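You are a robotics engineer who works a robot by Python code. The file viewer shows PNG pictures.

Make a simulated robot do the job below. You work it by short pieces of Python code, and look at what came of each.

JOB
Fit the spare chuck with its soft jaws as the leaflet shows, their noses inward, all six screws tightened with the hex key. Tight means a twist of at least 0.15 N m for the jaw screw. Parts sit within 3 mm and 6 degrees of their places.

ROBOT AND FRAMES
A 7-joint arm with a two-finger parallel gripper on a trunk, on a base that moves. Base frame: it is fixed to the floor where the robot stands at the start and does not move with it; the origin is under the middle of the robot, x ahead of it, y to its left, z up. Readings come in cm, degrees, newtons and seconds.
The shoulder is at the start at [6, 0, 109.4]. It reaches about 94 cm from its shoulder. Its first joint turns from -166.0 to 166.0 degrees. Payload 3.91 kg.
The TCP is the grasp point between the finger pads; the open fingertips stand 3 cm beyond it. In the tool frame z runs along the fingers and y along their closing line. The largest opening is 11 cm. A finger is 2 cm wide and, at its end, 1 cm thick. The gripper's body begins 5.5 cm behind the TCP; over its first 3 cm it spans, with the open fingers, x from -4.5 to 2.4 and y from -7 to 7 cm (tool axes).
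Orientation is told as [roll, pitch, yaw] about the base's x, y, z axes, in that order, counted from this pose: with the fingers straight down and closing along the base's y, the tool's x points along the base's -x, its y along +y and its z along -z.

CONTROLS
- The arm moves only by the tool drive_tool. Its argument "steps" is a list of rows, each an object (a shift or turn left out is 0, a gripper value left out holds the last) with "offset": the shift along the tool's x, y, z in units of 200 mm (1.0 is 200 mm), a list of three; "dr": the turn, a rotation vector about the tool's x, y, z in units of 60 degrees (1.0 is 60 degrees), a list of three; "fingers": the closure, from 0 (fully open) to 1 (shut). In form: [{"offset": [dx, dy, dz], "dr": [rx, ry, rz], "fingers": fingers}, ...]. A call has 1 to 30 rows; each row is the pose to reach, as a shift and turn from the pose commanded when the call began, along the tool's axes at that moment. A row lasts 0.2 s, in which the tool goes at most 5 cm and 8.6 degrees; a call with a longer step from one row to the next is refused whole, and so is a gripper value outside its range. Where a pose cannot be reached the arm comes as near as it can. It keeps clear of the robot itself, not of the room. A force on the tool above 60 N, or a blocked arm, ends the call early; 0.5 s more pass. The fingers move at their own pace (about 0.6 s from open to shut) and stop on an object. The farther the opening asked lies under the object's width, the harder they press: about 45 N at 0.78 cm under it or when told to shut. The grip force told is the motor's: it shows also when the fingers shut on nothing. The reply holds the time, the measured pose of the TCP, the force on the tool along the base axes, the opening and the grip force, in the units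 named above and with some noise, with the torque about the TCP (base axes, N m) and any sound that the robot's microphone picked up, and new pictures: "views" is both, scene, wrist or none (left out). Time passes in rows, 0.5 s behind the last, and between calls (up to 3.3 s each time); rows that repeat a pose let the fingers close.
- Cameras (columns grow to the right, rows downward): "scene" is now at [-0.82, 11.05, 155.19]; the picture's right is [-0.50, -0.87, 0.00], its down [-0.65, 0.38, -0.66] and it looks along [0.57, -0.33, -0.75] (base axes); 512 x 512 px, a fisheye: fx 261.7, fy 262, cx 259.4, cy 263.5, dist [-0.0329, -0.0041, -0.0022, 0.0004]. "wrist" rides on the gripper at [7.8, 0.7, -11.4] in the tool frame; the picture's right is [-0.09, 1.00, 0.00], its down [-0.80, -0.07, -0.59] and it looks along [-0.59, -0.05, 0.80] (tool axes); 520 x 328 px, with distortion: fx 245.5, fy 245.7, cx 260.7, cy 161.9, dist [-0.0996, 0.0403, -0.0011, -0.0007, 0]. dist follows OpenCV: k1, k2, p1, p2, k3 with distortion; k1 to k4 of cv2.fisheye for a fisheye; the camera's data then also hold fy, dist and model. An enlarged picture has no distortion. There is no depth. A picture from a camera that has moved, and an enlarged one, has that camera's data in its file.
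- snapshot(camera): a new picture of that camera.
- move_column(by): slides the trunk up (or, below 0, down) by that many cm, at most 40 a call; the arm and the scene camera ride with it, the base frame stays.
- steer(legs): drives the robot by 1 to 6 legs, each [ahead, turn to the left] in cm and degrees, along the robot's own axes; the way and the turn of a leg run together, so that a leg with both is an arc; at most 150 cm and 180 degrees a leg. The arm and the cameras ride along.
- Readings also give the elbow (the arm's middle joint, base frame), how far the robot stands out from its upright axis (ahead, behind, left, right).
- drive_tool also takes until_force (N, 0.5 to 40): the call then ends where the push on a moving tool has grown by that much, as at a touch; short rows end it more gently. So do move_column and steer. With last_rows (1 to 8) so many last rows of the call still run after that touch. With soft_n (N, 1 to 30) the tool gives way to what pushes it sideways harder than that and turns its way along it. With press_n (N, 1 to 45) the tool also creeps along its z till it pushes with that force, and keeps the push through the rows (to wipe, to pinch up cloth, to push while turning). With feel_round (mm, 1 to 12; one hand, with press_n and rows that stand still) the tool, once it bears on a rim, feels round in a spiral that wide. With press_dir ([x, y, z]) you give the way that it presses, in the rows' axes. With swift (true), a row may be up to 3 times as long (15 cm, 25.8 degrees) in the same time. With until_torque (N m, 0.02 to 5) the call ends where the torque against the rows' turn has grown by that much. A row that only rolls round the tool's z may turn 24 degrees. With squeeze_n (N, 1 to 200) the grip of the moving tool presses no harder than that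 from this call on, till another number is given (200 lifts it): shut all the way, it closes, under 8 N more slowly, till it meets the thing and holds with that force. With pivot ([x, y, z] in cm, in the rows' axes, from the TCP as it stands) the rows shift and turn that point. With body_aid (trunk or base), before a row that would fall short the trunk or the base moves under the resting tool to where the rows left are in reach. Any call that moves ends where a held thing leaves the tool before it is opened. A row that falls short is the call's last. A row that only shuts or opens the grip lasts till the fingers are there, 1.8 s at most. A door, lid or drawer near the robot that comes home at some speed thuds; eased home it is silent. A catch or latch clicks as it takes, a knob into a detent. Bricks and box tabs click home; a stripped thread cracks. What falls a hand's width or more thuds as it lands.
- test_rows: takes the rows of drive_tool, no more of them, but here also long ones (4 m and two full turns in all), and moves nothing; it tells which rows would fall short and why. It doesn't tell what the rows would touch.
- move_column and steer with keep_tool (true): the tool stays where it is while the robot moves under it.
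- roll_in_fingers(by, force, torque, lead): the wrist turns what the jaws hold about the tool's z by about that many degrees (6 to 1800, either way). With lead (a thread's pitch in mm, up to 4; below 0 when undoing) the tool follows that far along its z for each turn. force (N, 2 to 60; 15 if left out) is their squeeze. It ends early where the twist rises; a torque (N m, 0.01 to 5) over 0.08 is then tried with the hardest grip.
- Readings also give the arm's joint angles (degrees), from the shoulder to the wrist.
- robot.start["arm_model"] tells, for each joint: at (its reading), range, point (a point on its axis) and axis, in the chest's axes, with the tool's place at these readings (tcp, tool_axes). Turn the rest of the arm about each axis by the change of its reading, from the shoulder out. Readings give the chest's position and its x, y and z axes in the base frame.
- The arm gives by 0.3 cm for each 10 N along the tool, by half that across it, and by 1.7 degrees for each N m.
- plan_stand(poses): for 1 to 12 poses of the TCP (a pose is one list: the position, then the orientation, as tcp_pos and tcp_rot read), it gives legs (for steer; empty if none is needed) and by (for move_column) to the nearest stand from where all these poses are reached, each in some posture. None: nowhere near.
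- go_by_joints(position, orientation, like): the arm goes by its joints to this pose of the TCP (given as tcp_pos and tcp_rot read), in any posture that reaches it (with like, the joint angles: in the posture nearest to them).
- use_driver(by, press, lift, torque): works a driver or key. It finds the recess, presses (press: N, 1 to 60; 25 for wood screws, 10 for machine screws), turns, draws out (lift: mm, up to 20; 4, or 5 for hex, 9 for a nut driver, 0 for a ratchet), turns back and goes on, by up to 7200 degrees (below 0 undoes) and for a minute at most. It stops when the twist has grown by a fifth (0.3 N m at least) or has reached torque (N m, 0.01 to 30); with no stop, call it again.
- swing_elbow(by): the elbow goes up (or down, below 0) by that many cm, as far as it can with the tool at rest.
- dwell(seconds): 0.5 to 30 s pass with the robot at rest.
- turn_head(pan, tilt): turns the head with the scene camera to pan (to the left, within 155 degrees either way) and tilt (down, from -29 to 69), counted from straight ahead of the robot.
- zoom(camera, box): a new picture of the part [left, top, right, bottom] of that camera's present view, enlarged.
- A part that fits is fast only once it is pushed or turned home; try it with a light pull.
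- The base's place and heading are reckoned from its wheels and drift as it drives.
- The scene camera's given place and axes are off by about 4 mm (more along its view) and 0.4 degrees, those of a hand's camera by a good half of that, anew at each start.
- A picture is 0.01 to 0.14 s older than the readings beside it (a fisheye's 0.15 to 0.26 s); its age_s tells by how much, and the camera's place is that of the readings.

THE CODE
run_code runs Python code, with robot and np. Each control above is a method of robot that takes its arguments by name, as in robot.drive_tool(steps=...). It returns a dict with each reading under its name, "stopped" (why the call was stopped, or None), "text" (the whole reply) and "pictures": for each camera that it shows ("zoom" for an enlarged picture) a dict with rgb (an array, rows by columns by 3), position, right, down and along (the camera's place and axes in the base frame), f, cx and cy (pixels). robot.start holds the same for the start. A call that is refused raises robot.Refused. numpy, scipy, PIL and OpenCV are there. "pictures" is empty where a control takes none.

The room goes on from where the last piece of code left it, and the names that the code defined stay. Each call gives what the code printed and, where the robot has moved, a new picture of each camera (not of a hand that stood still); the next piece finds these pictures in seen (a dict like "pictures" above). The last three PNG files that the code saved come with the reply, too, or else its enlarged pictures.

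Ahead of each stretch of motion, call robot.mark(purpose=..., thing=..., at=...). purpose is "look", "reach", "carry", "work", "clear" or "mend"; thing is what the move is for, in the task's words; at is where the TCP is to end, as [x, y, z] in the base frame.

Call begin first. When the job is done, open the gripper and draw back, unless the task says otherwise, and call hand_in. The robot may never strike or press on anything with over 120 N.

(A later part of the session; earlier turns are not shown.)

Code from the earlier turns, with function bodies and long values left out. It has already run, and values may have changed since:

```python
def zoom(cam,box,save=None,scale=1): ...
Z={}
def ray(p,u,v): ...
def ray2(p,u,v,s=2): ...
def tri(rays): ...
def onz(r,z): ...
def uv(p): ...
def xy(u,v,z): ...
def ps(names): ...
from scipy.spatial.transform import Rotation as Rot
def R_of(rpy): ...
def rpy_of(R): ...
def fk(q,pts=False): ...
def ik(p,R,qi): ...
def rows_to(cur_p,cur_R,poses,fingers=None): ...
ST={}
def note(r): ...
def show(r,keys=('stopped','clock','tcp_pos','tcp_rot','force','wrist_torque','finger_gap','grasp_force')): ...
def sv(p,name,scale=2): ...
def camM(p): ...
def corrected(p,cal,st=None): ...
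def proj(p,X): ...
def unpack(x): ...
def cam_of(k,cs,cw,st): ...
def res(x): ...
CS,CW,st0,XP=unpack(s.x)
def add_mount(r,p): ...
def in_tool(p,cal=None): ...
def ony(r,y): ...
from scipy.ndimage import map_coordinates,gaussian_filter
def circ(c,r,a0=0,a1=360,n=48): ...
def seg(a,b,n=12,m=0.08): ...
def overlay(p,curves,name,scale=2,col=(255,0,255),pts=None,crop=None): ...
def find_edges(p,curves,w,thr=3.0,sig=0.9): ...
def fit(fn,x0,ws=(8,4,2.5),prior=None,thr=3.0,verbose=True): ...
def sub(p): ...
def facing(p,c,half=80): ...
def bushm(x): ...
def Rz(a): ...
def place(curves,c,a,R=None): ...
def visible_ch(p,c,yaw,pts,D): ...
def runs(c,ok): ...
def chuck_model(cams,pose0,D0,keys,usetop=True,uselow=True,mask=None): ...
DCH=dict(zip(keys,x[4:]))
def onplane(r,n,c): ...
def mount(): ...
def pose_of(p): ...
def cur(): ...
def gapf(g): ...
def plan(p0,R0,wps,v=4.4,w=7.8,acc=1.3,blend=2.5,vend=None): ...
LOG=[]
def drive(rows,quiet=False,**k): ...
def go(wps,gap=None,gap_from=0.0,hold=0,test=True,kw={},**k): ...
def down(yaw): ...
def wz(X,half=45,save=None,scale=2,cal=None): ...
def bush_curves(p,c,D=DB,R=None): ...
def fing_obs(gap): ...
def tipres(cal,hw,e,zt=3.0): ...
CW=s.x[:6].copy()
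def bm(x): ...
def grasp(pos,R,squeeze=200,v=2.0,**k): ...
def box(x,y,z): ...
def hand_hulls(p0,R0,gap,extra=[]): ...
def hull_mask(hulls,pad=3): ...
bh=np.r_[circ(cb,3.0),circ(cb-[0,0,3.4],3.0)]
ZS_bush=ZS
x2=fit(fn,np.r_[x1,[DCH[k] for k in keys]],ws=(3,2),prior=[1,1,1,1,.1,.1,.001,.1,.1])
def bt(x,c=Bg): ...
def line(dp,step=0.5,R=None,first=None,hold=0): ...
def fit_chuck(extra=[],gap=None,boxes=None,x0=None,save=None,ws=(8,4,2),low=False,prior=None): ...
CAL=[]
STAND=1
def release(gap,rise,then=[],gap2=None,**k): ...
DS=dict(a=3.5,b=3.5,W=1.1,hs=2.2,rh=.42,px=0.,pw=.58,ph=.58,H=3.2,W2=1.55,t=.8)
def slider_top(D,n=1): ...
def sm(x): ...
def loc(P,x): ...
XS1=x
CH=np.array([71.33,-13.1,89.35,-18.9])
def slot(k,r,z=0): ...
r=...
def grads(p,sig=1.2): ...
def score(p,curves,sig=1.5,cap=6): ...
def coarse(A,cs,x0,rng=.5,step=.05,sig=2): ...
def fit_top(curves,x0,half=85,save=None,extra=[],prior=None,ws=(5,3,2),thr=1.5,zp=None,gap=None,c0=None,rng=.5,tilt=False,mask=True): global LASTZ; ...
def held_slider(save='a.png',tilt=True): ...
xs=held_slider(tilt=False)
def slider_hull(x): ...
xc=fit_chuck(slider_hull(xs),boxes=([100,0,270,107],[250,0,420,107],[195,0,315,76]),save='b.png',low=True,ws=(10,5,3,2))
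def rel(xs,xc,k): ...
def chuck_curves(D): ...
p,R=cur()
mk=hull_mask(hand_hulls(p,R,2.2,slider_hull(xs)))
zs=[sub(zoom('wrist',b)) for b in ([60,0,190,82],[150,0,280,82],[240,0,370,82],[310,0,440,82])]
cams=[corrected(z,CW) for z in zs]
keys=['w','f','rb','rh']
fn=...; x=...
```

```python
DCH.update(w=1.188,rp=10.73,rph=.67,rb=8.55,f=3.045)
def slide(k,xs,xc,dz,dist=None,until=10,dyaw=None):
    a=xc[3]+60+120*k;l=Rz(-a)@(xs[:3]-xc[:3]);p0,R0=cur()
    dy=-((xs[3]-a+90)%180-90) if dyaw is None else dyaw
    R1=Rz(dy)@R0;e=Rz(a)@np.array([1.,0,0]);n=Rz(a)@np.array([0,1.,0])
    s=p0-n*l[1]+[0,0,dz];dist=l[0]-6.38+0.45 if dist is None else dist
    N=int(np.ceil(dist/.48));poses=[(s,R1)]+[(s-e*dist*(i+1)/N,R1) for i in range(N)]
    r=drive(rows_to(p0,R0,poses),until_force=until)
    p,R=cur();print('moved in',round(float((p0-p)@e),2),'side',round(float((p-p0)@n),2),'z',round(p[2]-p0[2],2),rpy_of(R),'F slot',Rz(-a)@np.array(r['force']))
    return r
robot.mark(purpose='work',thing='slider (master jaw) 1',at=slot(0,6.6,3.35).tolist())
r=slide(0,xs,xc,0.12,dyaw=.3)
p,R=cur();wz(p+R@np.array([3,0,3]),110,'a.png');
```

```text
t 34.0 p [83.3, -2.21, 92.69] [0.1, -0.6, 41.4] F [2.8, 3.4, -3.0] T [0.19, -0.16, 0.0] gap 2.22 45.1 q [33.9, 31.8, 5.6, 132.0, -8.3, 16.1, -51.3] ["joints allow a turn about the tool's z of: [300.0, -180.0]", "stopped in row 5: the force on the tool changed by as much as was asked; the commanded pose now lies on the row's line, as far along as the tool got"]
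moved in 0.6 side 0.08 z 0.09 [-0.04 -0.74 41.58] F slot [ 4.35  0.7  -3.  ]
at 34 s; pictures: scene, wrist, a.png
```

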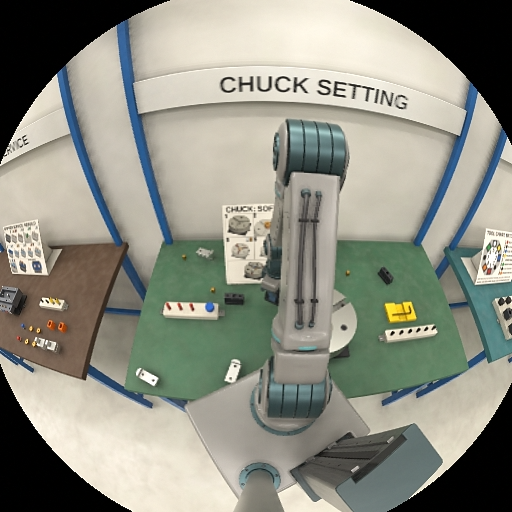

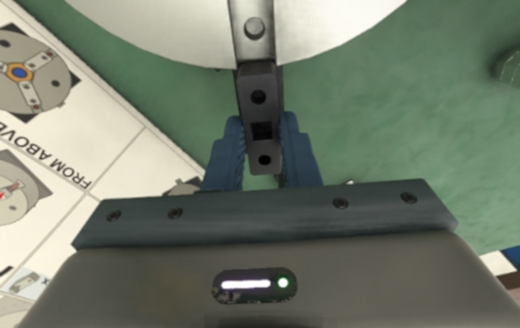

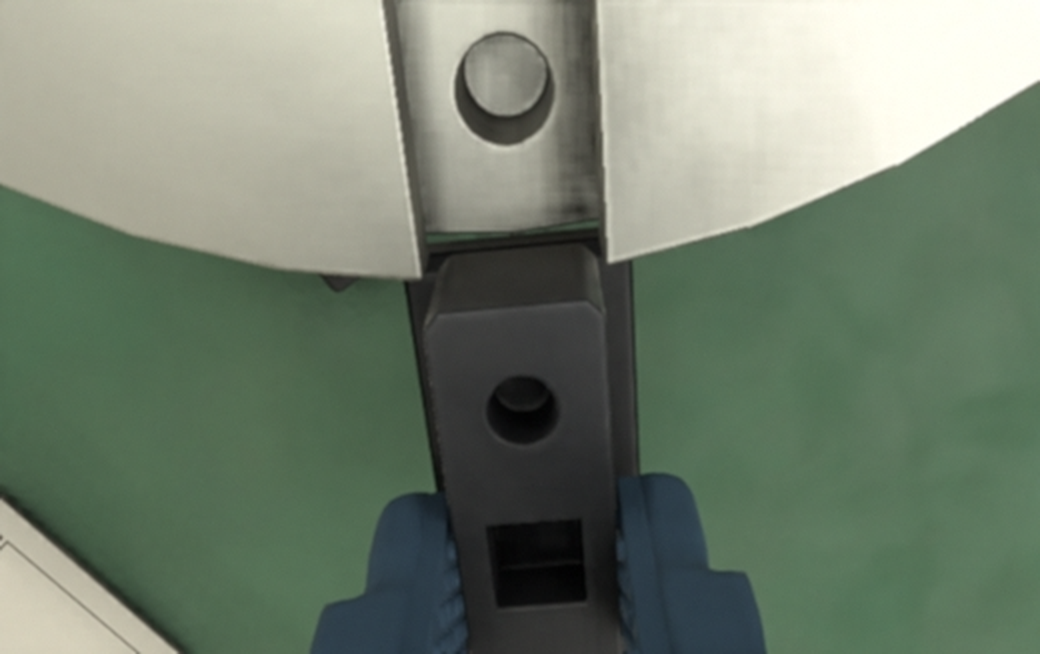

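```python
xs2=held_slider(save=None);xs2b=held_slider(save=None,tilt=False)
xc2=fit_chuck(slider_hull(xs2b),boxes=([60,0,190,82],[150,0,280,82],[240,0,370,82],[310,0,440,82]),x0=xc,low=True,ws=(10,5,3,2))
rel(xs2b,xc2,0)
zm=sub(zoom('wrist',[215,35,302,90],'a.png',2))
A=corrected(zm,CW)
k=place([seg((-3.5,-1.45,-d),(-3.5,1.45,-d),15) for d in (0,2.5,3.45)],xs2b[:3],xs2b[3])
overlay(A,k+place(chuck_curves(DCH)[1],xc2[:3],xc2[3]),'b.png')
```

```text
fit [83.273, -2.489, 90.693, 41.851, 0.821, -0.716] sd [0.011, 0.008, 0.026, 0.073, 0.649, 0.222] n 161 164 med 0.14
in tool [ 0.22 -0.02  2.04] 0.27
fit [83.241, -2.51, 90.77, 41.804] sd [0.005, 0.004, 0.011, 0.086] n 162 164 med 0.25
in tool [ 0.26 -0.02  1.96] 0.23
fit [71.249, -13.075, 89.461, -18.622] sd [0.005, 0.004, 0.012, 0.029] n 147 148 med 0.26
in slot frame [15.98  0.    1.31] yaw 0.43
at 34 s; pictures: a.png, b.png
```

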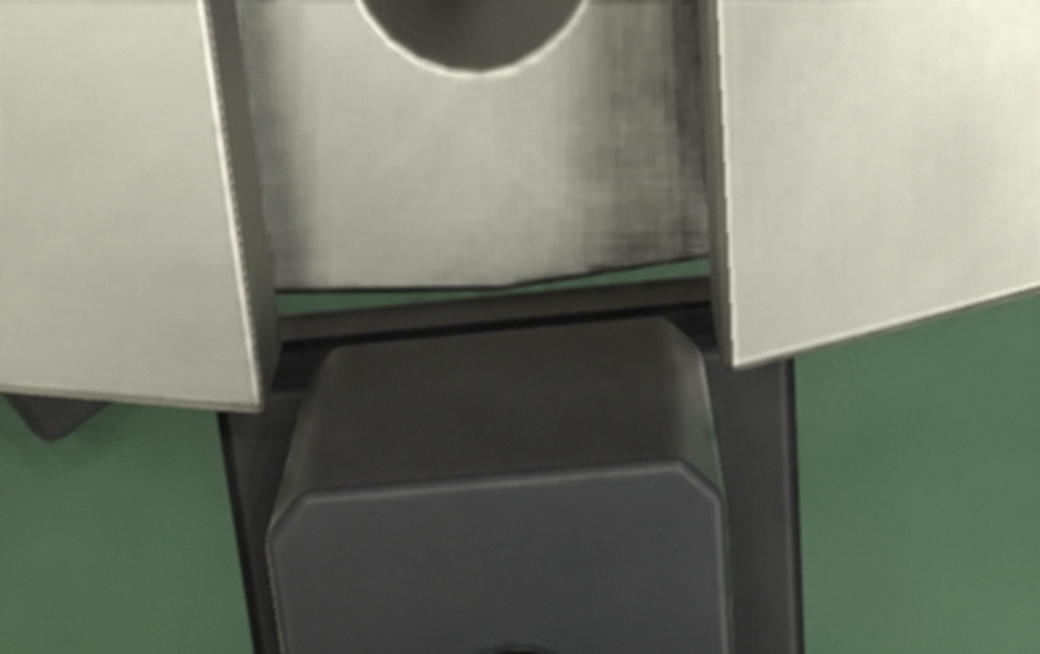

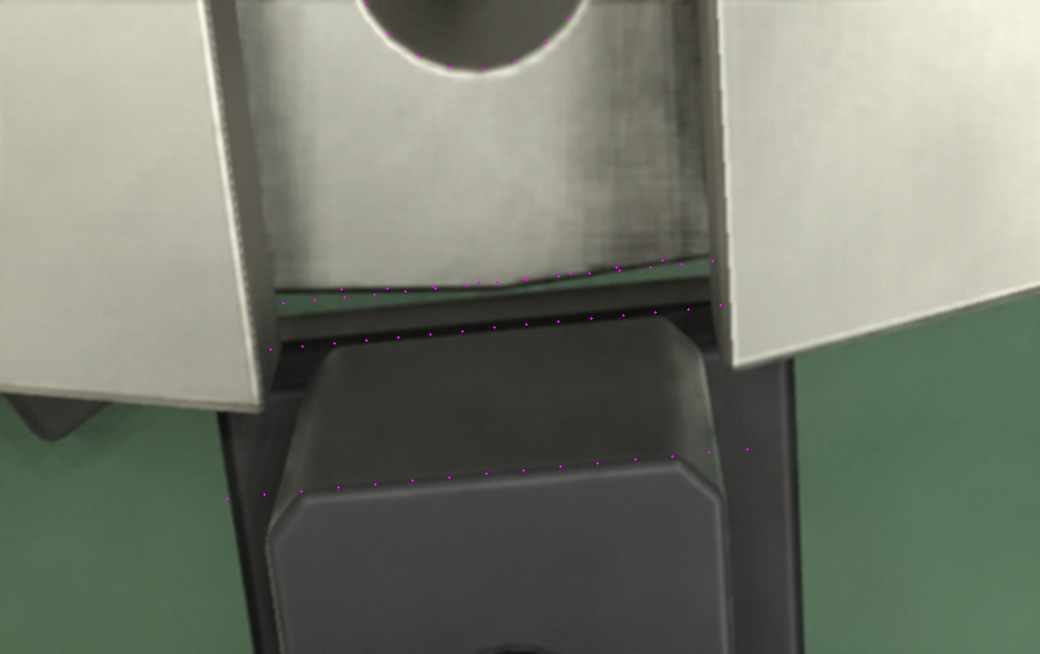

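```python
def rel_rows(RC,offs,Rs=None,f=None):
    z=np.zeros(3);return rows_to(z,RC,[(o,RC if Rs is None else Rs[i]) for i,o in enumerate(offs)],f)
RC=R_of([0.1,-0.02,41.1]);a=41.3;e=Rz(a)@np.array([1.,0,0]);p0,_=cur()
s=e*0.15+[0,0,.15];dist=15.98-6.38+.6;N=22
robot.mark(purpose='mend',thing='slider (master jaw) 1',at=slot(0,6.6,3.4).tolist())
r=drive(rel_rows(RC,[e*.15,s]+[s-e*dist*(i+1)/N for i in range(N)]),until_force=10)
p,R=cur();print('moved in',(p0-p)@e,p-p0,rpy_of(R),'F slot',Rz(-a)@np.array(r['force']))
wz(p+R@np.array([3,0,3]),110,'a.png');
```

```text
t 36.7 p [80.97, -4.45, 92.83] [0.0, 0.2, 41.5] F [0.4, 0.7, 1.0] T [-0.07, 0.01, 0.01] gap 2.22 44.7 q [37.0, 30.7, 4.7, 134.5, -9.8, 15.2, -53.6] ["joints allow a turn about the tool's z of: [300.0, -170.0]", "stopped in row 11: the force on the tool changed by as much as was asked; the commanded pose now lies on the row's line, as far along as the tool got"]
moved in 3.0894278281703063 [-2.38 -1.97 -0.  ] [-0.05  0.06 41.4 ] F slot [0.76 0.26 1.  ]
at 37 s; pictures: scene, wrist, a.png
```

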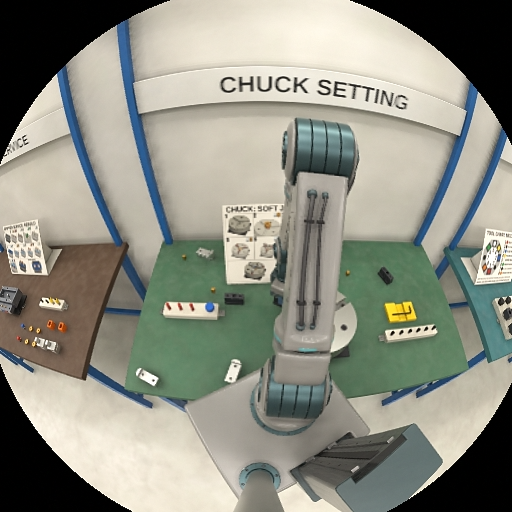

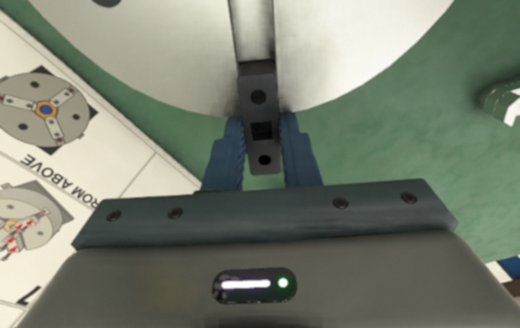

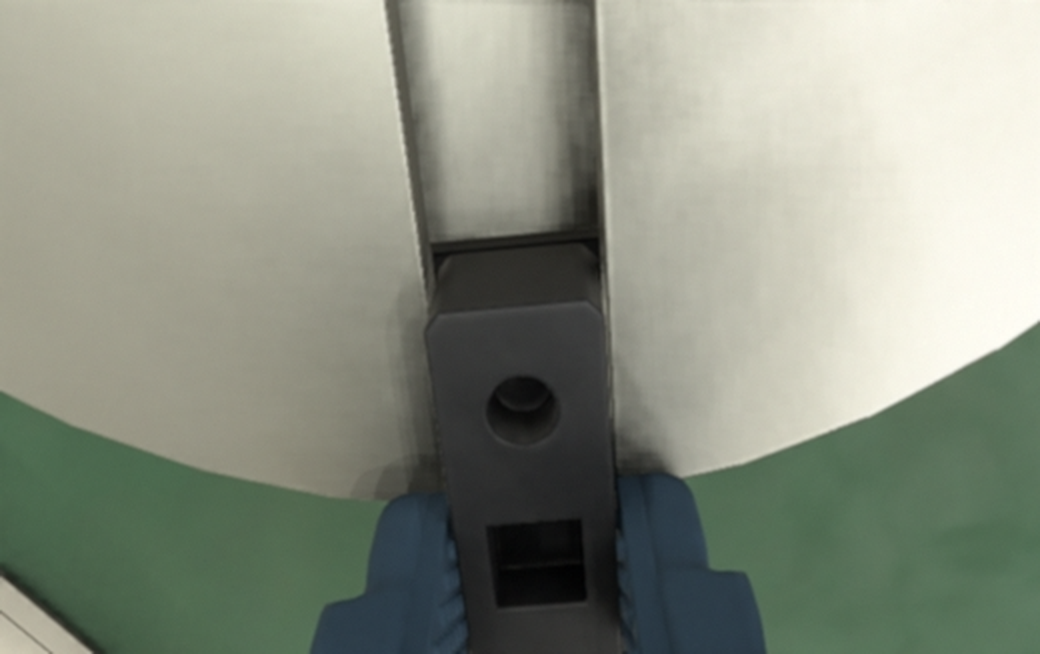

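```python
xs2=held_slider(save=None)
xc2=fit_chuck(slider_hull(xs2),boxes=([30,0,200,107],[150,0,320,125],[300,0,470,107]),x0=xc,low=False,ws=(10,5,3,2),save='b.png')
rel(xs2,xc2,0)
p,R=cur();wz(p+R@np.array([0.8,0,3]),50,'a.png');print(LOG[-1]['text'])
```

```text
fit [80.848, -4.483, 90.743, 41.558, 0.464, 0.534] sd [0.018, 0.011, 0.044, 0.108, 0.65, 0.353] n 150 158 med 0.2
in tool [ 0.24 -0.01  1.99] 0.16
fit [71.258, -12.891, 89.304, -18.772] sd [0.004, 0.006, 0.009, 0.04] n 101 103 med 0.23
in slot frame [12.75  0.    1.44] yaw 0.33
clock: 36.7
tcp_pos: [80.97, -4.45, 92.83]
tcp_rot: [0.0, 0.2, 41.5]
force: [0.4, 0.7, 1.0]
wrist_torque: [-0.07, 0.01, 0.01]
finger_gap: 2.22
grasp_force: 44.7
joint angles: [37.0, 30.7, 4.7, 134.5, -9.8, 15.2, -53.6]
elbow: [68.75, -0.85, 146.37]
joints allow a turn about the tool's z of: [300.0, -170.0]
trunk travel left (down, up): [-59.9, 1.1]
robot x, y, heading: [42.57, 7.35, 11.1]
stands out: [41.1, 25.5, 25.8, 25.8]
chest position: [42.39, 7.28, 115.45]
chest axes: [[0.9802, 0.1979, 0.0003], [-0.1979, 0.9802, 0.0002], [-0.0002, -0.0002, 1.0]]
head pan, tilt: [-30.0, 48.9]
stopped in row 11: the force on the tool changed by as much as was asked; the commanded pose now lies on the row's line, as far along as the tool got
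at 37 s; pictures: b.png, a.png
```

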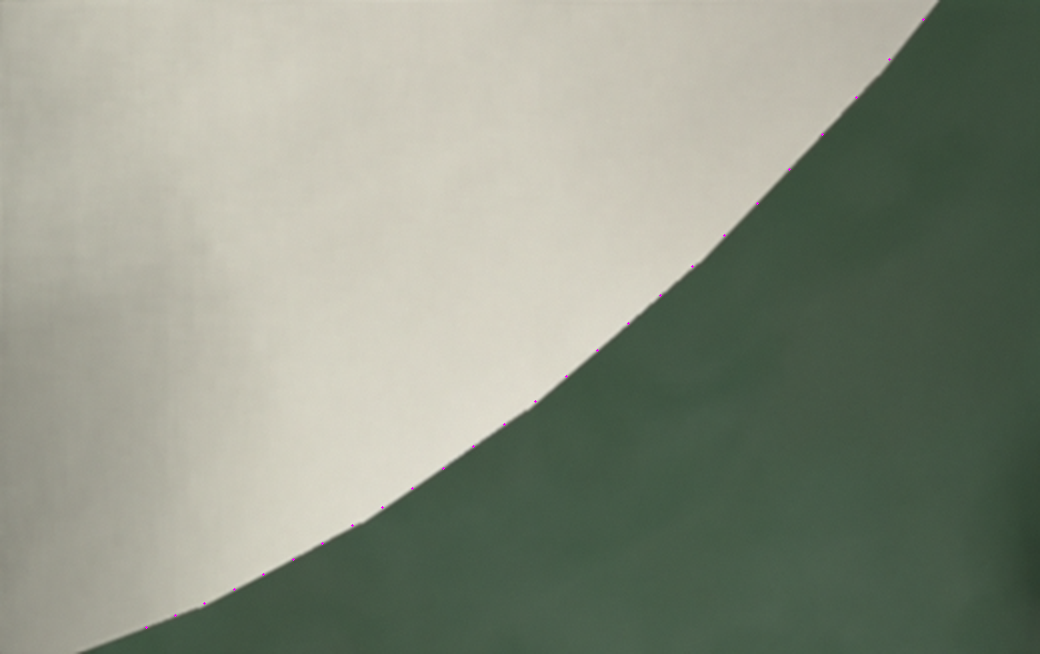

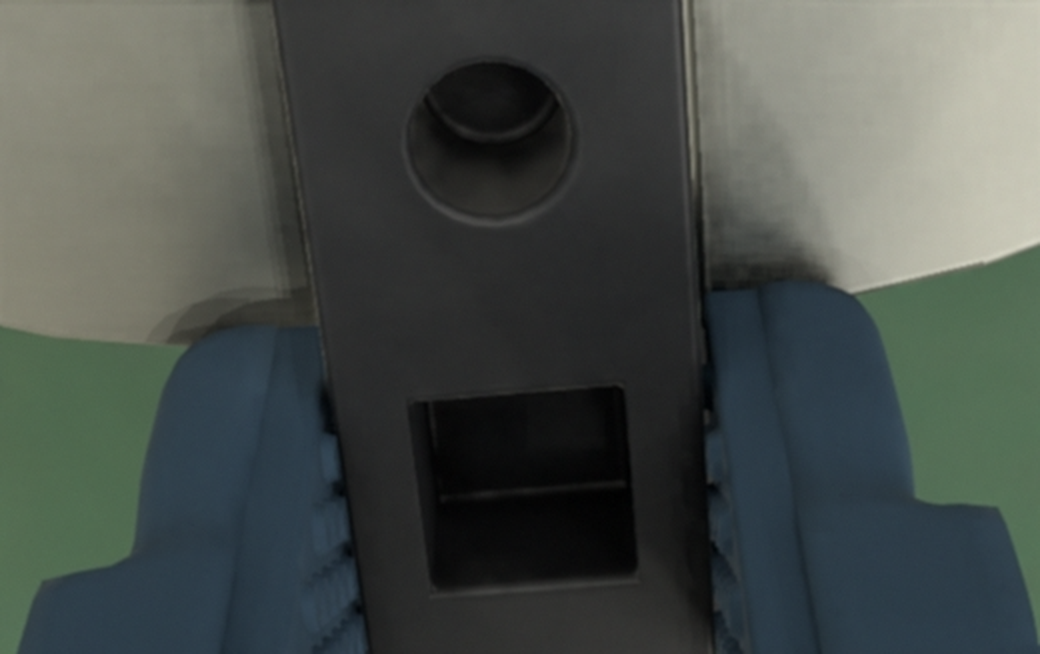

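```python
robot.mark(purpose='work',thing='slider (master jaw) 1',at=slot(0,6.6,3.4).tolist())
RC=R_of([0.0,0.0,41.2]);a=41.2;e=Rz(a)@np.array([1.,0,0]);p0,_=cur()
s=np.array([0,0,.1]);dist=12.75-6.38+.5;N=14
r=drive(rel_rows(RC,[s-e*dist*(i+1)/N for i in range(N)]),until_force=14)
p,R=cur();print('moved in',(p0-p)@e,p-p0,rpy_of(R),'F slot',Rz(-a)@np.array(r['force']))
xs2=held_slider(save=None)
def bush_hull(): return np.r_[circ(CH[:3]+[0,0,1.4],3.05),circ(CH[:3]-[0,0,.3],3.05)]
xc2=fit_chuck(slider_hull(xs2)+[bush_hull()],x0=xc2,low=False,ws=(10,5,3,2))
rel(xs2,xc2,0)
wz(p+R@np.array([3,0,3]),90,'a.png');
```

```text
t 39.8 p [76.16, -8.75, 92.88] [0.0, 0.0, 41.6] F [7.3, 6.6, -1.2] T [0.07, -0.03, -0.09] gap 2.22 45.5 q [48.4, 29.0, 5.6, 139.0, -12.4, 12.3, -61.5] ["joints allow a turn about the tool's z of: [320.0, -170.0]"]
moved in 6.411898588085822 [-4.7  -4.36  0.07] [-0.15 -0.08 41.64] F slot [ 9.84  0.16 -1.2 ]
fit [76.148, -8.858, 90.824, 42.056, 0.713, 0.272] sd [0.013, 0.011, 0.036, 0.081, 0.722, 0.294] n 160 164 med 0.24
in tool [ 0.25 -0.02  1.98] 0.42
fit [71.412, -13.018, 89.288, -18.739] sd [0.004, 0.004, 0.005, 0.028] n 238 238 med 0.17
in slot frame [6.3  0.   1.54] yaw 0.8
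at 40 s; pictures: scene, wrist, a.png
```

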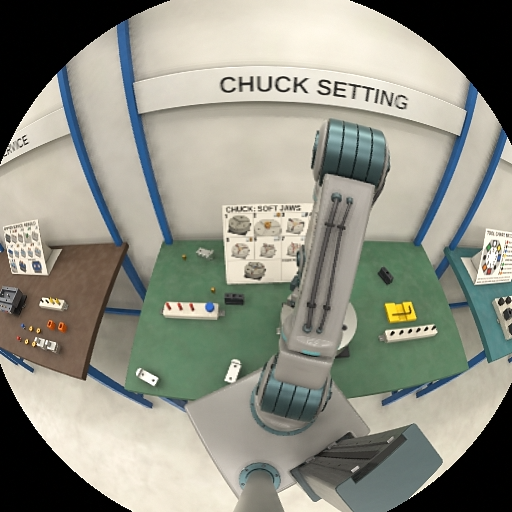

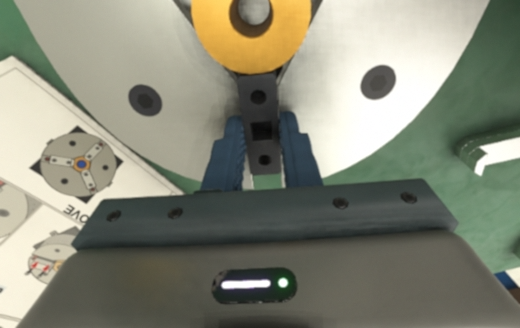

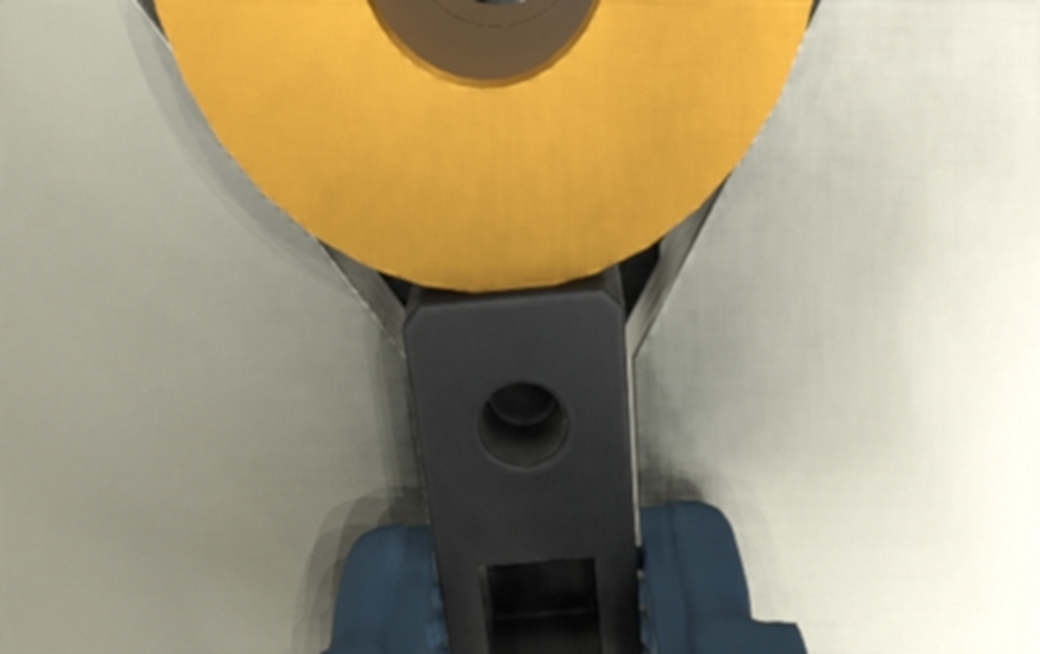

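```python
s3=np.array([81.5,-52.6,83.35])
robot.mark(purpose='reach',thing='slider (master jaw) 2',at=[s3[0],s3[1],85.4])
r=release(4.0,5,[((80,-40,97),down(12)),((s3[0],s3[1],88.2),down(5.6))],blend=4)
p,R=cur();print(p,rpy_of(R))
XS3=fit_top(slider_top(DS,2),[*s3,5.6],85,'a.png',rng=.7)
```

```text
t 44.7 p [80.53, -52.87, 88.03] [0.1, 0.4, 5.3] F [-0.1, 0.0, 0.5] T [-0.01, 0.02, 0.03] gap 3.99 0.1 q [74.1, 72.6, 1.2, 47.9, -1.6, 59.7, -66.8] ["joints allow a turn about the tool's z of: [260.0, -120.0]"]
[ 80.72 -52.84  88.11] [0.11 0.27 5.35]
fit [81.575, -52.471, 83.343, 5.364] sd [0.007, 0.003, 0.014, 0.085] n 196 196 med 0.26
at 45 s; pictures: scene, wrist, a.png
```

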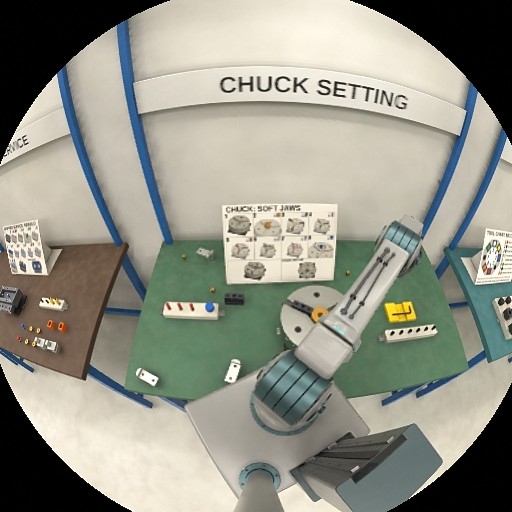

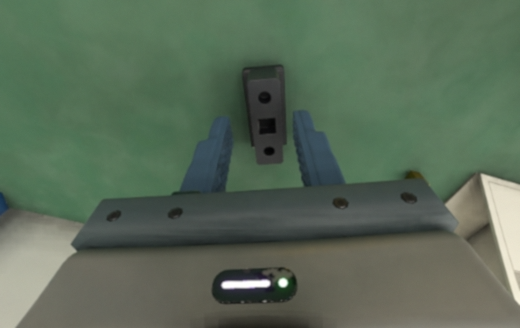

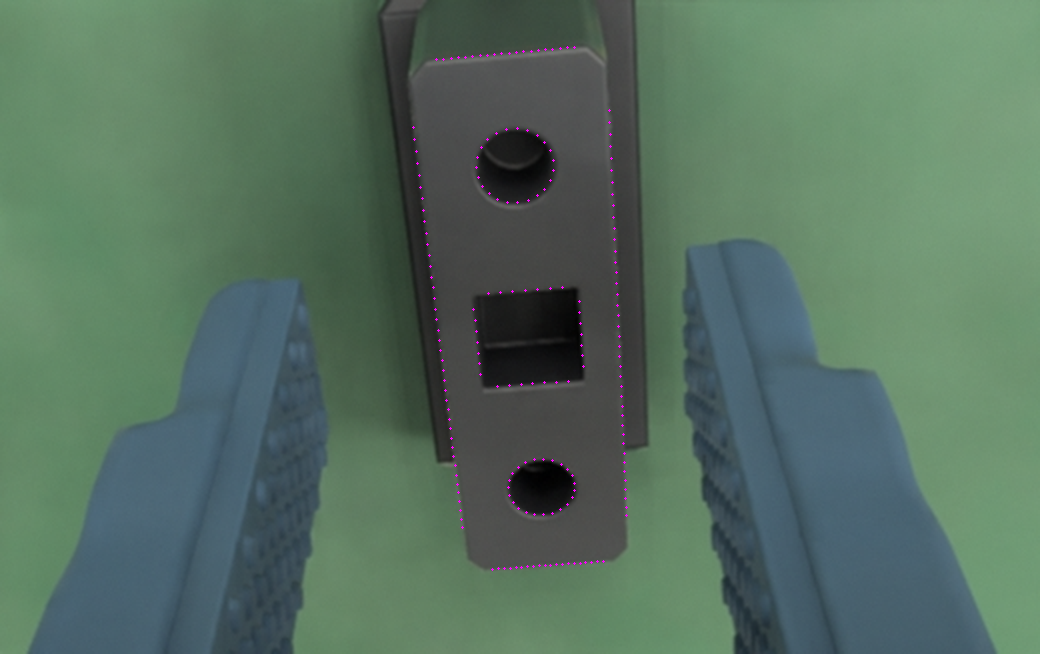

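```python
CH=np.array([71.34,-13.05,89.33,-18.8])
r=grasp((XS3[0],XS3[1],XS3[2]+2.05),down(XS3[3]))
p,R=cur();print(p,rpy_of(R));xs=held_slider(save=None,tilt=False)
if 1.9<r['finger_gap']<2.3:
    a=CH[3]-60;e=slot(2,16.6);e[2]=93.0
    robot.mark(purpose='carry',thing='slider (master jaw) 2',at=e.tolist())
    r=go([((XS3[0]-.3,XS3[1]+1,92),down(0)),(e+[1.0,-5,.5],down(a+6)),(e,down(a))],blend=3)
    p,R=cur();print(p,rpy_of(R))
    xs=held_slider(save=None,tilt=False)
    xc=fit_chuck(slider_hull(xs),boxes=([60,0,190,82],[310,0,440,82],[150,0,280,82],[240,0,370,82]),low=True,ws=(14,6,3,2),save='a.png')
    rel(xs,xc,2)
```

```text
t 46.4 p [81.47, -52.58, 85.3] [-0.2, -0.1, 5.4] F [-0.2, 1.0, 0.5] T [-0.05, 0.04, 0.02] gap 2.18 45.1 q [73.4, 75.6, 1.3, 46.5, -1.5, 57.8, -66.3] ['mean force: [-0.38, 0.13, 0.24]', "joints allow a turn about the tool's z of: [260.0, -120.0]"]
[ 81.46 -52.38  85.41] [-0.16 -0.14  5.34]
fit [81.467, -52.41, 83.36, 5.388] sd [0.006, 0.003, 0.011, 0.09] n 156 158 med 0.19
in tool [ 0.   -0.02  2.05] 0.05
t 50.0 p [74.74, -29.57, 93.04] [-0.1, 0.2, -79.0] F [0.6, -0.4, -4.5] T [-0.03, -0.03, 0.01] gap 2.19 45.2 q [53.4, 39.9, -16.5, 113.4, 21.3, 29.9, 5.4] ["joints allow a turn about the tool's z of: [200.0, -250.0]"]
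[ 74.64 -29.6   93.12] [ -0.33   0.06 -78.84]
fit [74.609, -29.622, 91.036, -78.894] sd [0.003, 0.006, 0.011, 0.089] n 155 158 med 0.22
in tool [-0.01 -0.02  2.08] -0.05
fit [71.07, -13.09, 89.558, -17.97] sd [0.006, 0.008, 0.028, 0.041] n 106 155 med 0.49
in slot frame [16.91  0.02  1.48] yaw -0.92
at 50 s; pictures: scene, wrist, a.png
```

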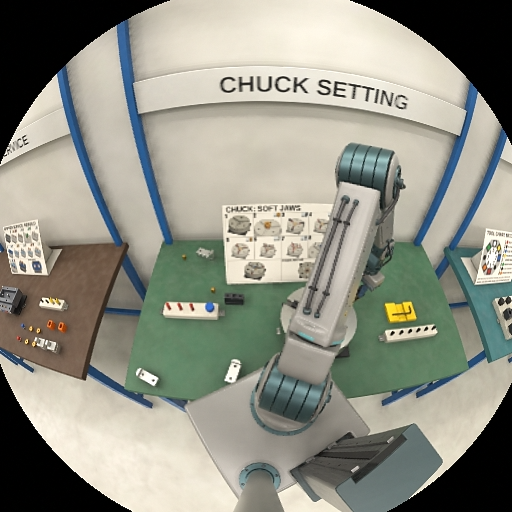

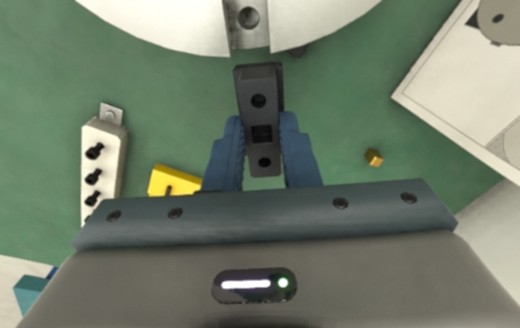

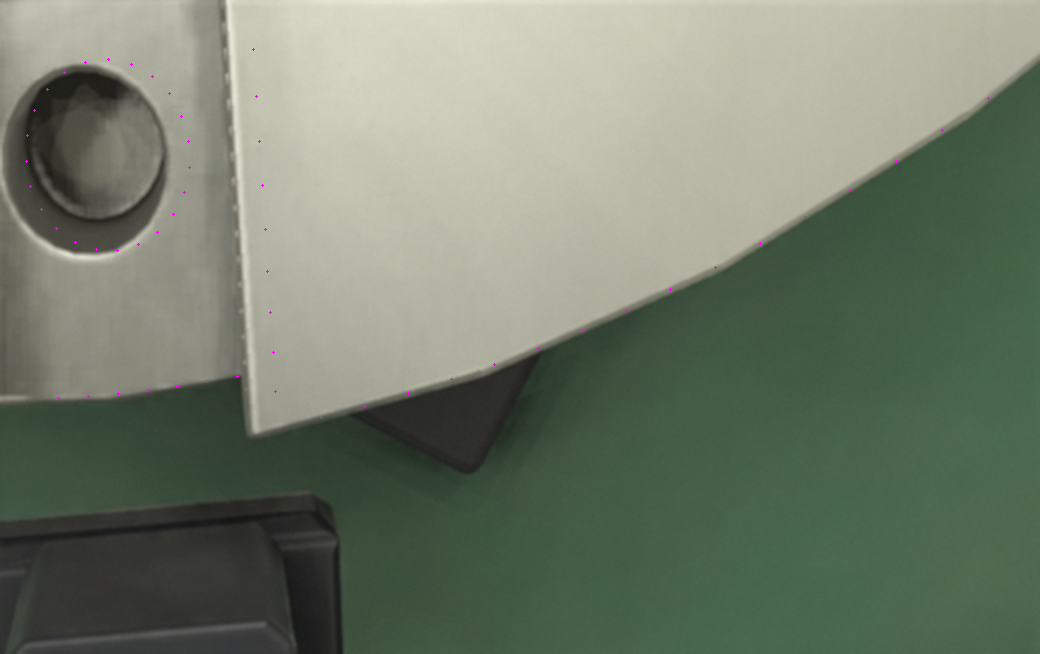

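```python
def fit_chuck(extra=[],gap=None,boxes=None,x0=None,save=None,ws=(6,3,2),low=False,prior=None,rng=.5,pick=-1):
    p,R=cur();mk=hull_mask(hand_hulls(p,R,ST['finger_gap'] if gap is None else gap,extra))
    boxes=boxes or ([0,0,260,200],[260,0,520,200],[170,0,350,200])
    zs=[sub(zoom('wrist',b)) for b in boxes];cams=[corrected(z,CW) for z in zs]
    x0=np.array(CH if x0 is None else x0,float)
    if rng:
        base=chuck_model(cams,x0,DCH,[],mask=mk,uselow=low)(x0);best=(-1,0)
        for dx in np.linspace(-rng,rng,21):
            for dy in np.linspace(-rng,rng,21):
                s=sum(score(c,[k+[dx,dy,0] for k in cs],3,cap=4) for c,cs in base)
                if s>best[0]:best=(s,(dx,dy))
        x0[:2]+=best[1]
    fn=chuck_model(cams,x0,DCH,[],mask=mk,uselow=low);x=fit(fn,x0,ws=ws,prior=prior)
    if save: overlay(*fn(x)[pick],save)
    CAL.append((zs,p,R,mk,x,STAND))
    return x
CAL.pop()
xc=fit_chuck(slider_hull(xs),boxes=([60,0,190,82],[310,0,440,82],[150,0,280,82],[240,0,370,82]),low=True,save='a.png',pick=2)
rel(xs,xc,2)
```

```text
fit [71.065, -13.102, 89.523, -18.92] sd [0.005, 0.004, 0.014, 0.028] n 154 155 med 0.32
in slot frame [16.89  0.3   1.51] yaw 0.03
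at 50 s; pictures: a.png
```

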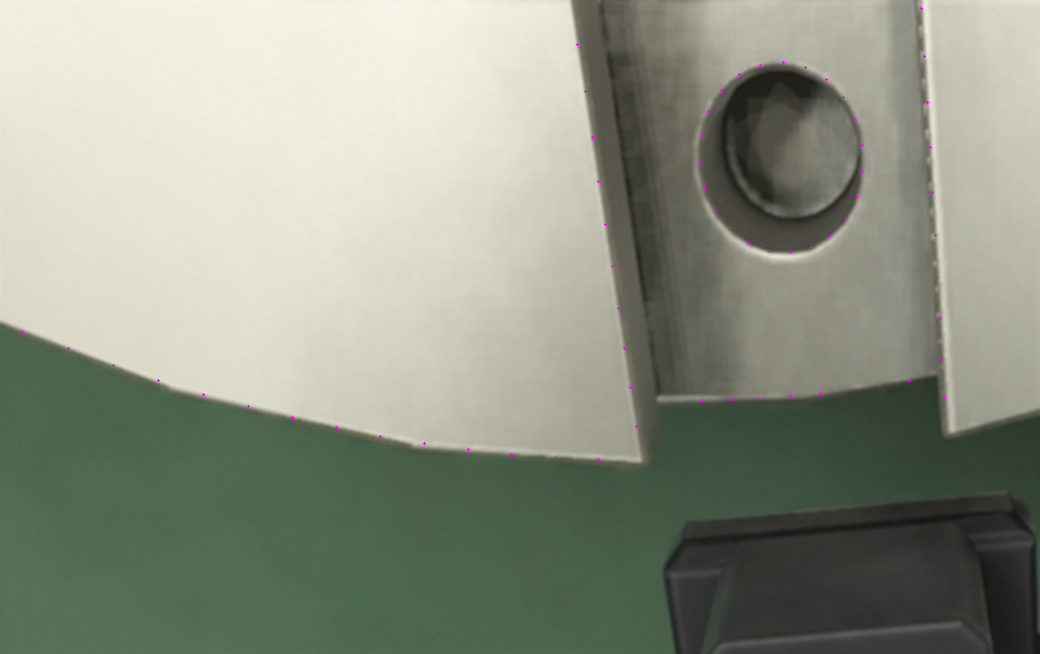

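```python
def slide(k,xs,xc,dz,until=15,dyaw=None,over=.4):
    a=xc[3]+60+120*k;l=Rz(-a)@(xs[:3]-xc[:3]);p0,R0=cur()
    dy=-((xs[3]-a+90)%180-90) if dyaw is None else dyaw
    R1=Rz(dy)@R0;e=Rz(a)@np.array([1.,0,0]);n=Rz(a)@np.array([0,1.,0])
    s=p0-n*l[1]+[0,0,dz];dist=l[0]-6.38+over
    N=int(np.ceil(dist/.48));poses=[(s,R1)]+[(s-e*dist*(i+1)/N,R1) for i in range(N)]
    r=drive(rows_to(p0,R0,poses),until_force=until)
    p,R=cur();print('moved in',round(float((p0-p)@e),2),'of',round(l[0]-6.38,2),'side',round(float((p-p0)@n),2),'z',round(p[2]-p0[2],2),rpy_of(R),'F slot',Rz(-a)@np.array(r['force']))
    return r
robot.mark(purpose='work',thing='slider (master jaw) 2',at=slot(2,6.4,3.5).tolist())
r=slide(2,xs,xc,-0.1)
p,R=cur();wz(p+R@np.array([3,0,3]),110,'a.png');
```

```text
t 55.1 p [72.41, -19.34, 92.93] [-0.1, 0.0, -78.9] F [0.7, -10.8, -10.7] T [0.01, 0.01, 0.09] gap 2.19 44.9 q [47.7, 32.1, -14.2, 131.9, 24.1, 18.2, 7.4] ["joints allow a turn about the tool's z of: [210.0, -270.0]"]
moved in 10.55 of 10.51 side -0.21 z -0.13 [ -0.18  -0.12 -78.89] F slot [ 10.73  -1.39 -10.7 ]
at 55 s; pictures: scene, wrist, a.png
```

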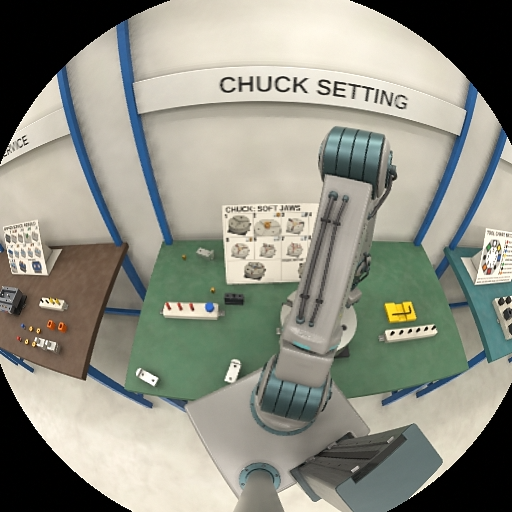

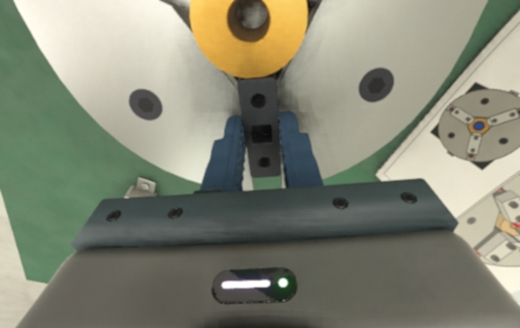

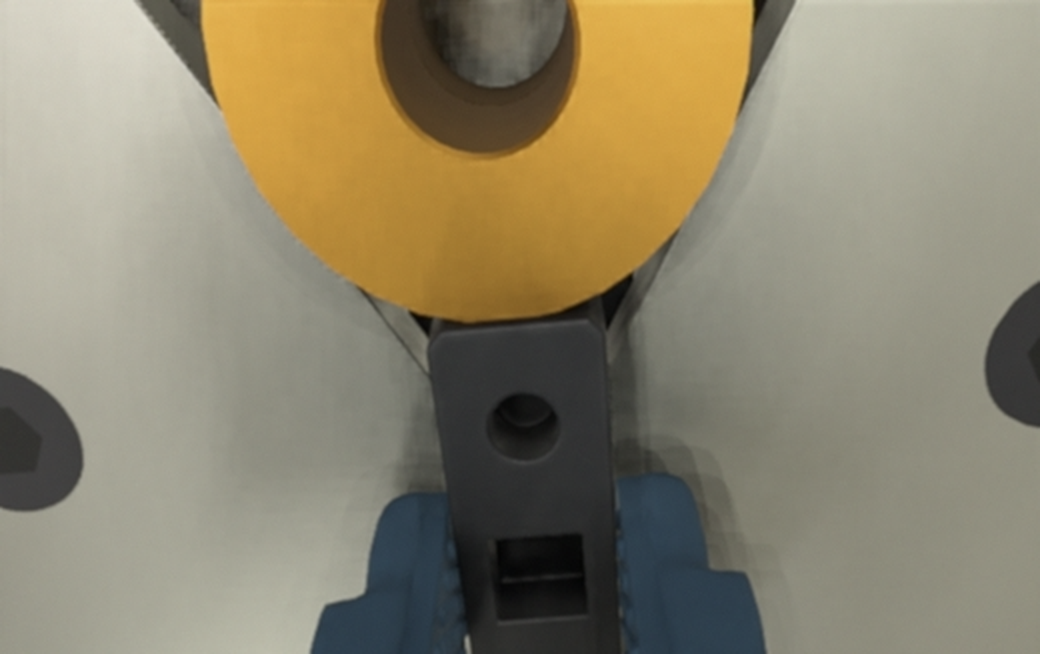

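```python
xs2=held_slider(save=None)
xc2=fit_chuck(slider_hull(xs2)+[bush_hull()],x0=CH);rel(xs2,xc2,2)
robot.mark(purpose='clear',thing='slider (master jaw) 2',at=[72.4,-19.3,99])
r=release(4.0,6.5)
robot.mark(purpose='reach',thing='slider (master jaw) 3',at=[92,10,85.4])
r=note(robot.steer(legs=[[-9,-28],[-9,23]]));print(r['text']);STAND=2
Z['s6_l']=zoom('scene',[150,215,235,300],'a.png',2)
```

```text
fit [72.381, -19.295, 90.943, -78.97, -0.302, -0.021] sd [0.004, 0.016, 0.033, 0.108, 0.672, 0.261] n 156 158 med 0.22
in tool [ 0.01 -0.02  2.04] -0.08
fit [71.098, -13.102, 89.443, -18.851] sd [0.003, 0.005, 0.005, 0.029] n 242 246 med 0.2
in slot frame [6.32 0.06 1.5 ] yaw -0.12
t 58.2 p [72.35, -18.87, 99.59] [-0.2, 0.0, -78.9] F [0.0, -0.1, -0.4] T [0.02, 0.02, -0.01] gap 3.97 0.1 q [40.4, 22.6, -22.3, 131.8, 17.5, 28.3, 13.7] ["joints allow a turn about the tool's z of: [200.0, -260.0]"]
clock: 61.5
tcp_pos: [52.43, -19.95, 99.59]
tcp_rot: [-0.2, 0.1, -83.3]
force: [-0.3, 0.3, 0.7]
wrist_torque: [-0.02, -0.02, 0.0]
finger_gap: 3.97
grasp_force: 0.1
joint angles: [40.4, 22.5, -22.4, 131.7, 17.4, 28.5, 13.7]
elbow: [44.67, -1.83, 149.18]
trunk travel left (down, up): [-59.9, 1.1]
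robot x, y, heading: [24.94, 8.75, 7.0]
stands out: [29.8, 25.1, 25.8, 37.1]
chest position: [24.64, 8.46, 115.36]
chest axes: [[0.9924, 0.1231, 0.0], [-0.1231, 0.9924, 0.0], [0.0, 0.0, 1.0]]
head pan, tilt: [-30.0, 48.9]
at 61 s; pictures: scene, wrist, a.png
```

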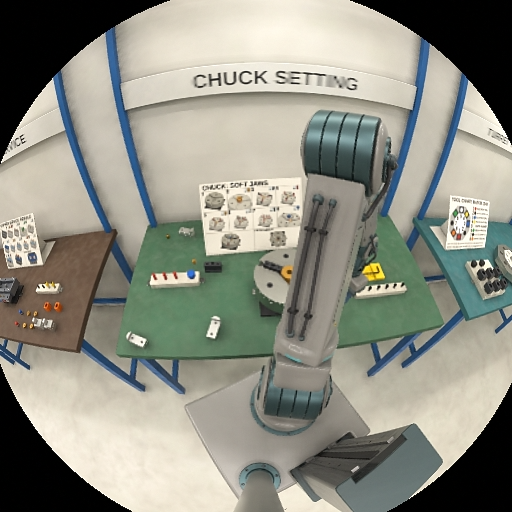

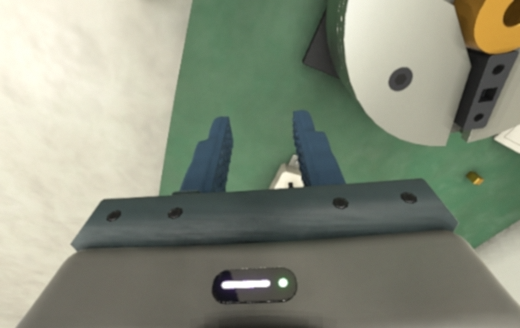

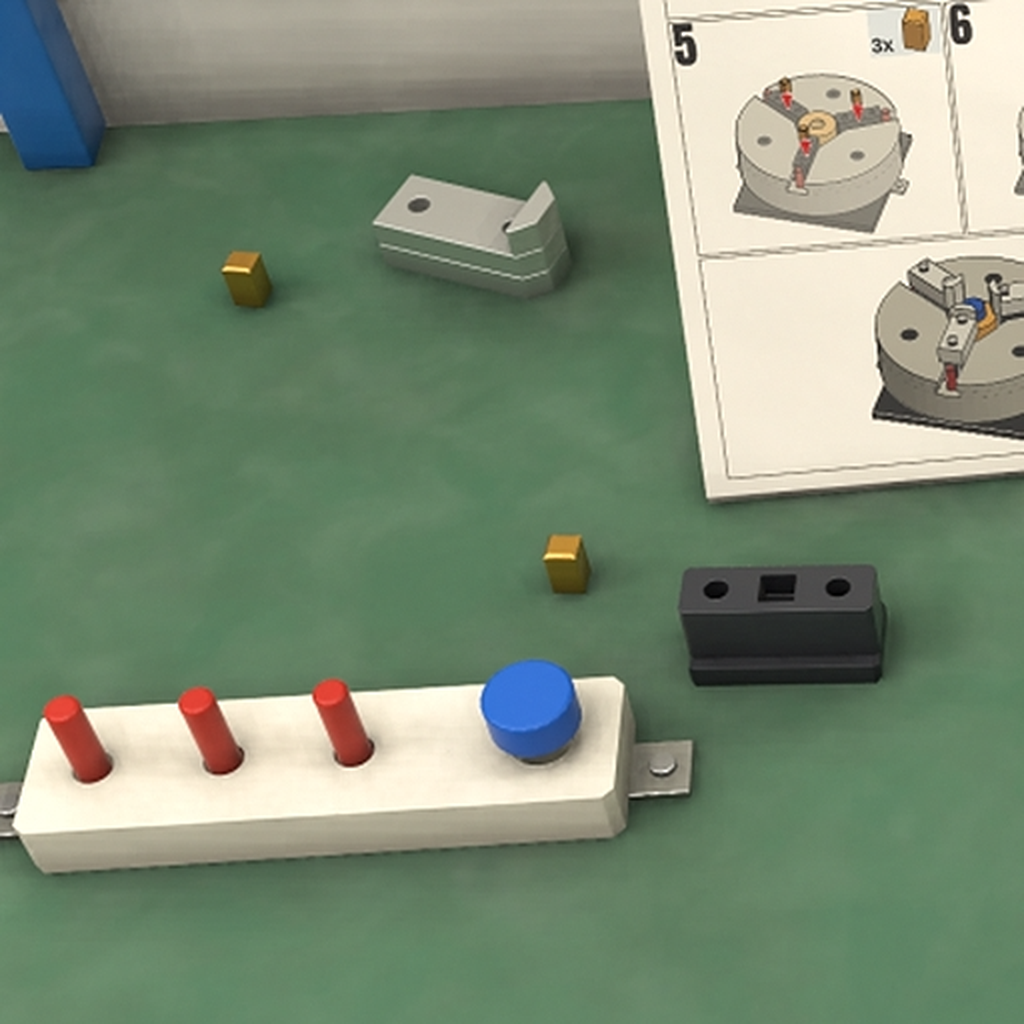

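```python
A=corrected(Z['s6_l'],CS)
for n,q in dict(s2l=(715,589),s2r=(838,587),p1=(63,709),p2=(197,701),p3=(330,693),plug=(529,697),riv2=(662,765),key1=(243,262),key2=(564,546),jfo=(419,204)).items():
    print(n,onz(ray2(A,*q),XP[n][2]),onz(ray2(A,*q),XP[n][2])-XP[n])
sh=lambda k:[*slot(k,6.35,1.4),CH[3]+60+120*k]
x=fit_chuck([bush_hull()]+slider_hull(sh(2)),boxes=([300,0,520,160],[330,20,460,120]),rng=.8,save='a.png',pick=0)
p0,R0=cur()
c2=(onz(ray2(A,715,589),83.25)+onz(ray2(A,838,587),83.25))/2
e=slot(1,16.6);e[2]=92.9
path=[((70,-5,99),down(-95)),((c2[0],c2[1],85.4),down(-112)),((c2[0],c2[1],94),down(-112)),((62,6,95),down(-180)),(e,down(-198.8)),(slot(1,6.3,3.5),down(-198.8))]
print(robot.test_rows(steps=rows_to(p0,R0,path))['text'])
```

```text
s2l [92.7  12.18 83.19] [0.   0.05 0.  ]
s2r [91.    8.06 83.23] [-0.01  0.04  0.  ]
p1 [94.27 34.27 85.31] [-0.06  0.09  0.  ]
p2 [92.78 30.01 85.37] [-0.11  0.07  0.  ]
p3 [91.34 25.76 85.38] [-0.1   0.11  0.  ]
plug [89.3  19.55 84.44] [-0.05  0.11  0.  ]
riv2 [88.02 15.9  80.24] [-0.09  0.09  0.  ]
key1 [119.05  25.11  81.61] [-0.04  0.1   0.  ]
key2 [98.38 16.68 81.66] [0.   0.09 0.  ]
jfo [119.19  17.71  82.08] [0.03 0.09 0.  ]
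fit [71.167, -12.835, 89.374, -18.296] sd [0.013, 0.012, 0.021, 0.081] n 179 183 med 0.31
every row is in reach
at 61 s; pictures: scene, wrist, a.png
```

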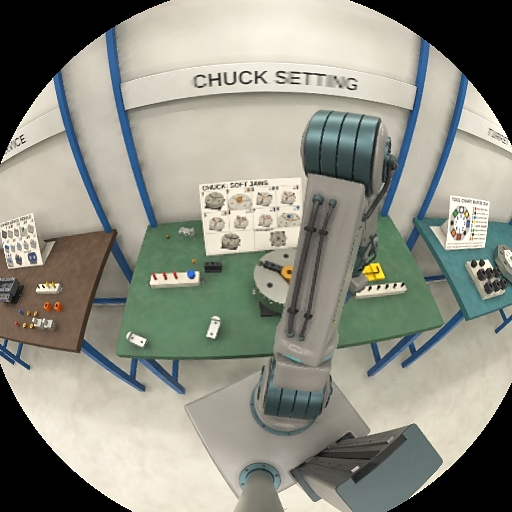

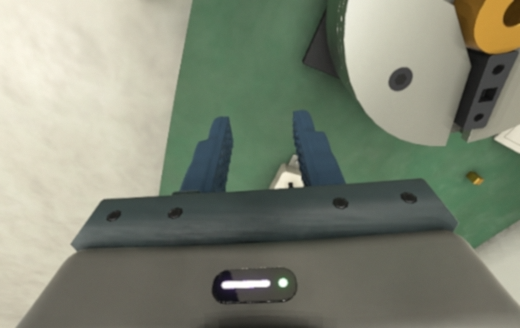

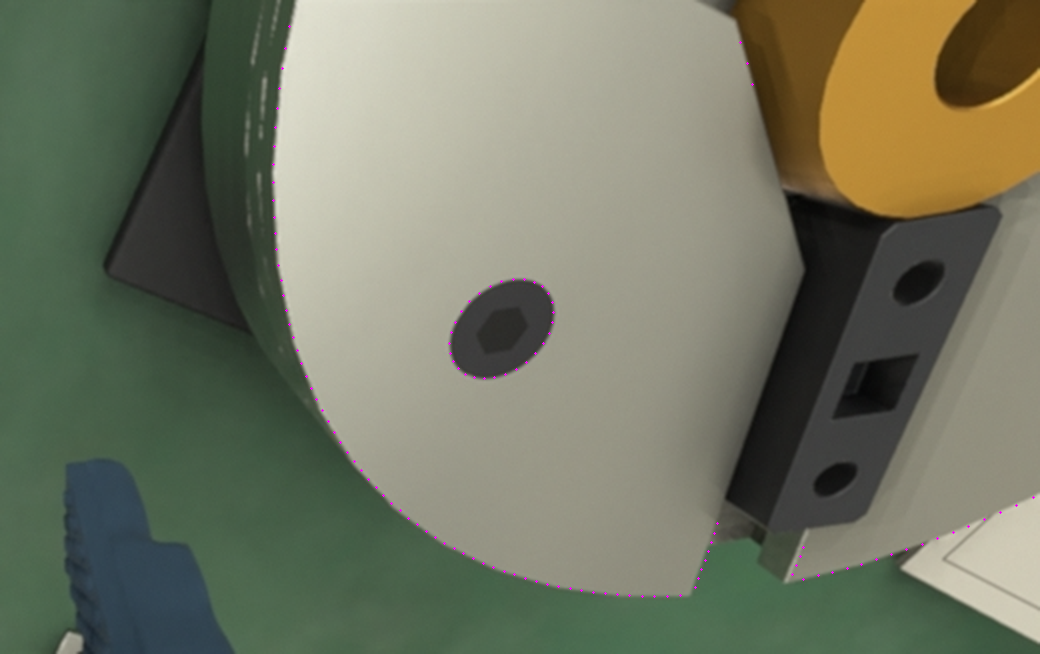

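```python
CH=np.array([71.2,-12.9,89.38,-18.6])
robot.mark(purpose='reach',thing='slider (master jaw) 3',at=[c2[0],c2[1],85.4])
r=go([((87,7,96),down(-108)),((c2[0],c2[1],88.2),down(-112.4))],blend=5)
p,R=cur();print(p,rpy_of(R))
XS2=fit_top(slider_top(DS,2),[c2[0],c2[1],83.35,-112.4],85,'a.png',rng=.7)
```

```text
t 65.0 p [91.9, 10.13, 88.36] [0.2, 0.2, -112.3] F [0.5, 0.8, -0.1] T [0.0, -0.03, -0.05] gap 3.97 0.1 q [-8.0, 61.7, -24.1, 77.6, 29.9, 46.7, 94.1] ["joints allow a turn about the tool's z of: [90.0, -320.0]"]
[92.04 10.14 88.29] [   0.13    0.19 -112.43]
fit [92.019, 9.982, 83.275, -112.022] sd [0.004, 0.005, 0.013, 0.098] n 186 196 med 0.21
at 65 s; pictures: scene, wrist, a.png
```

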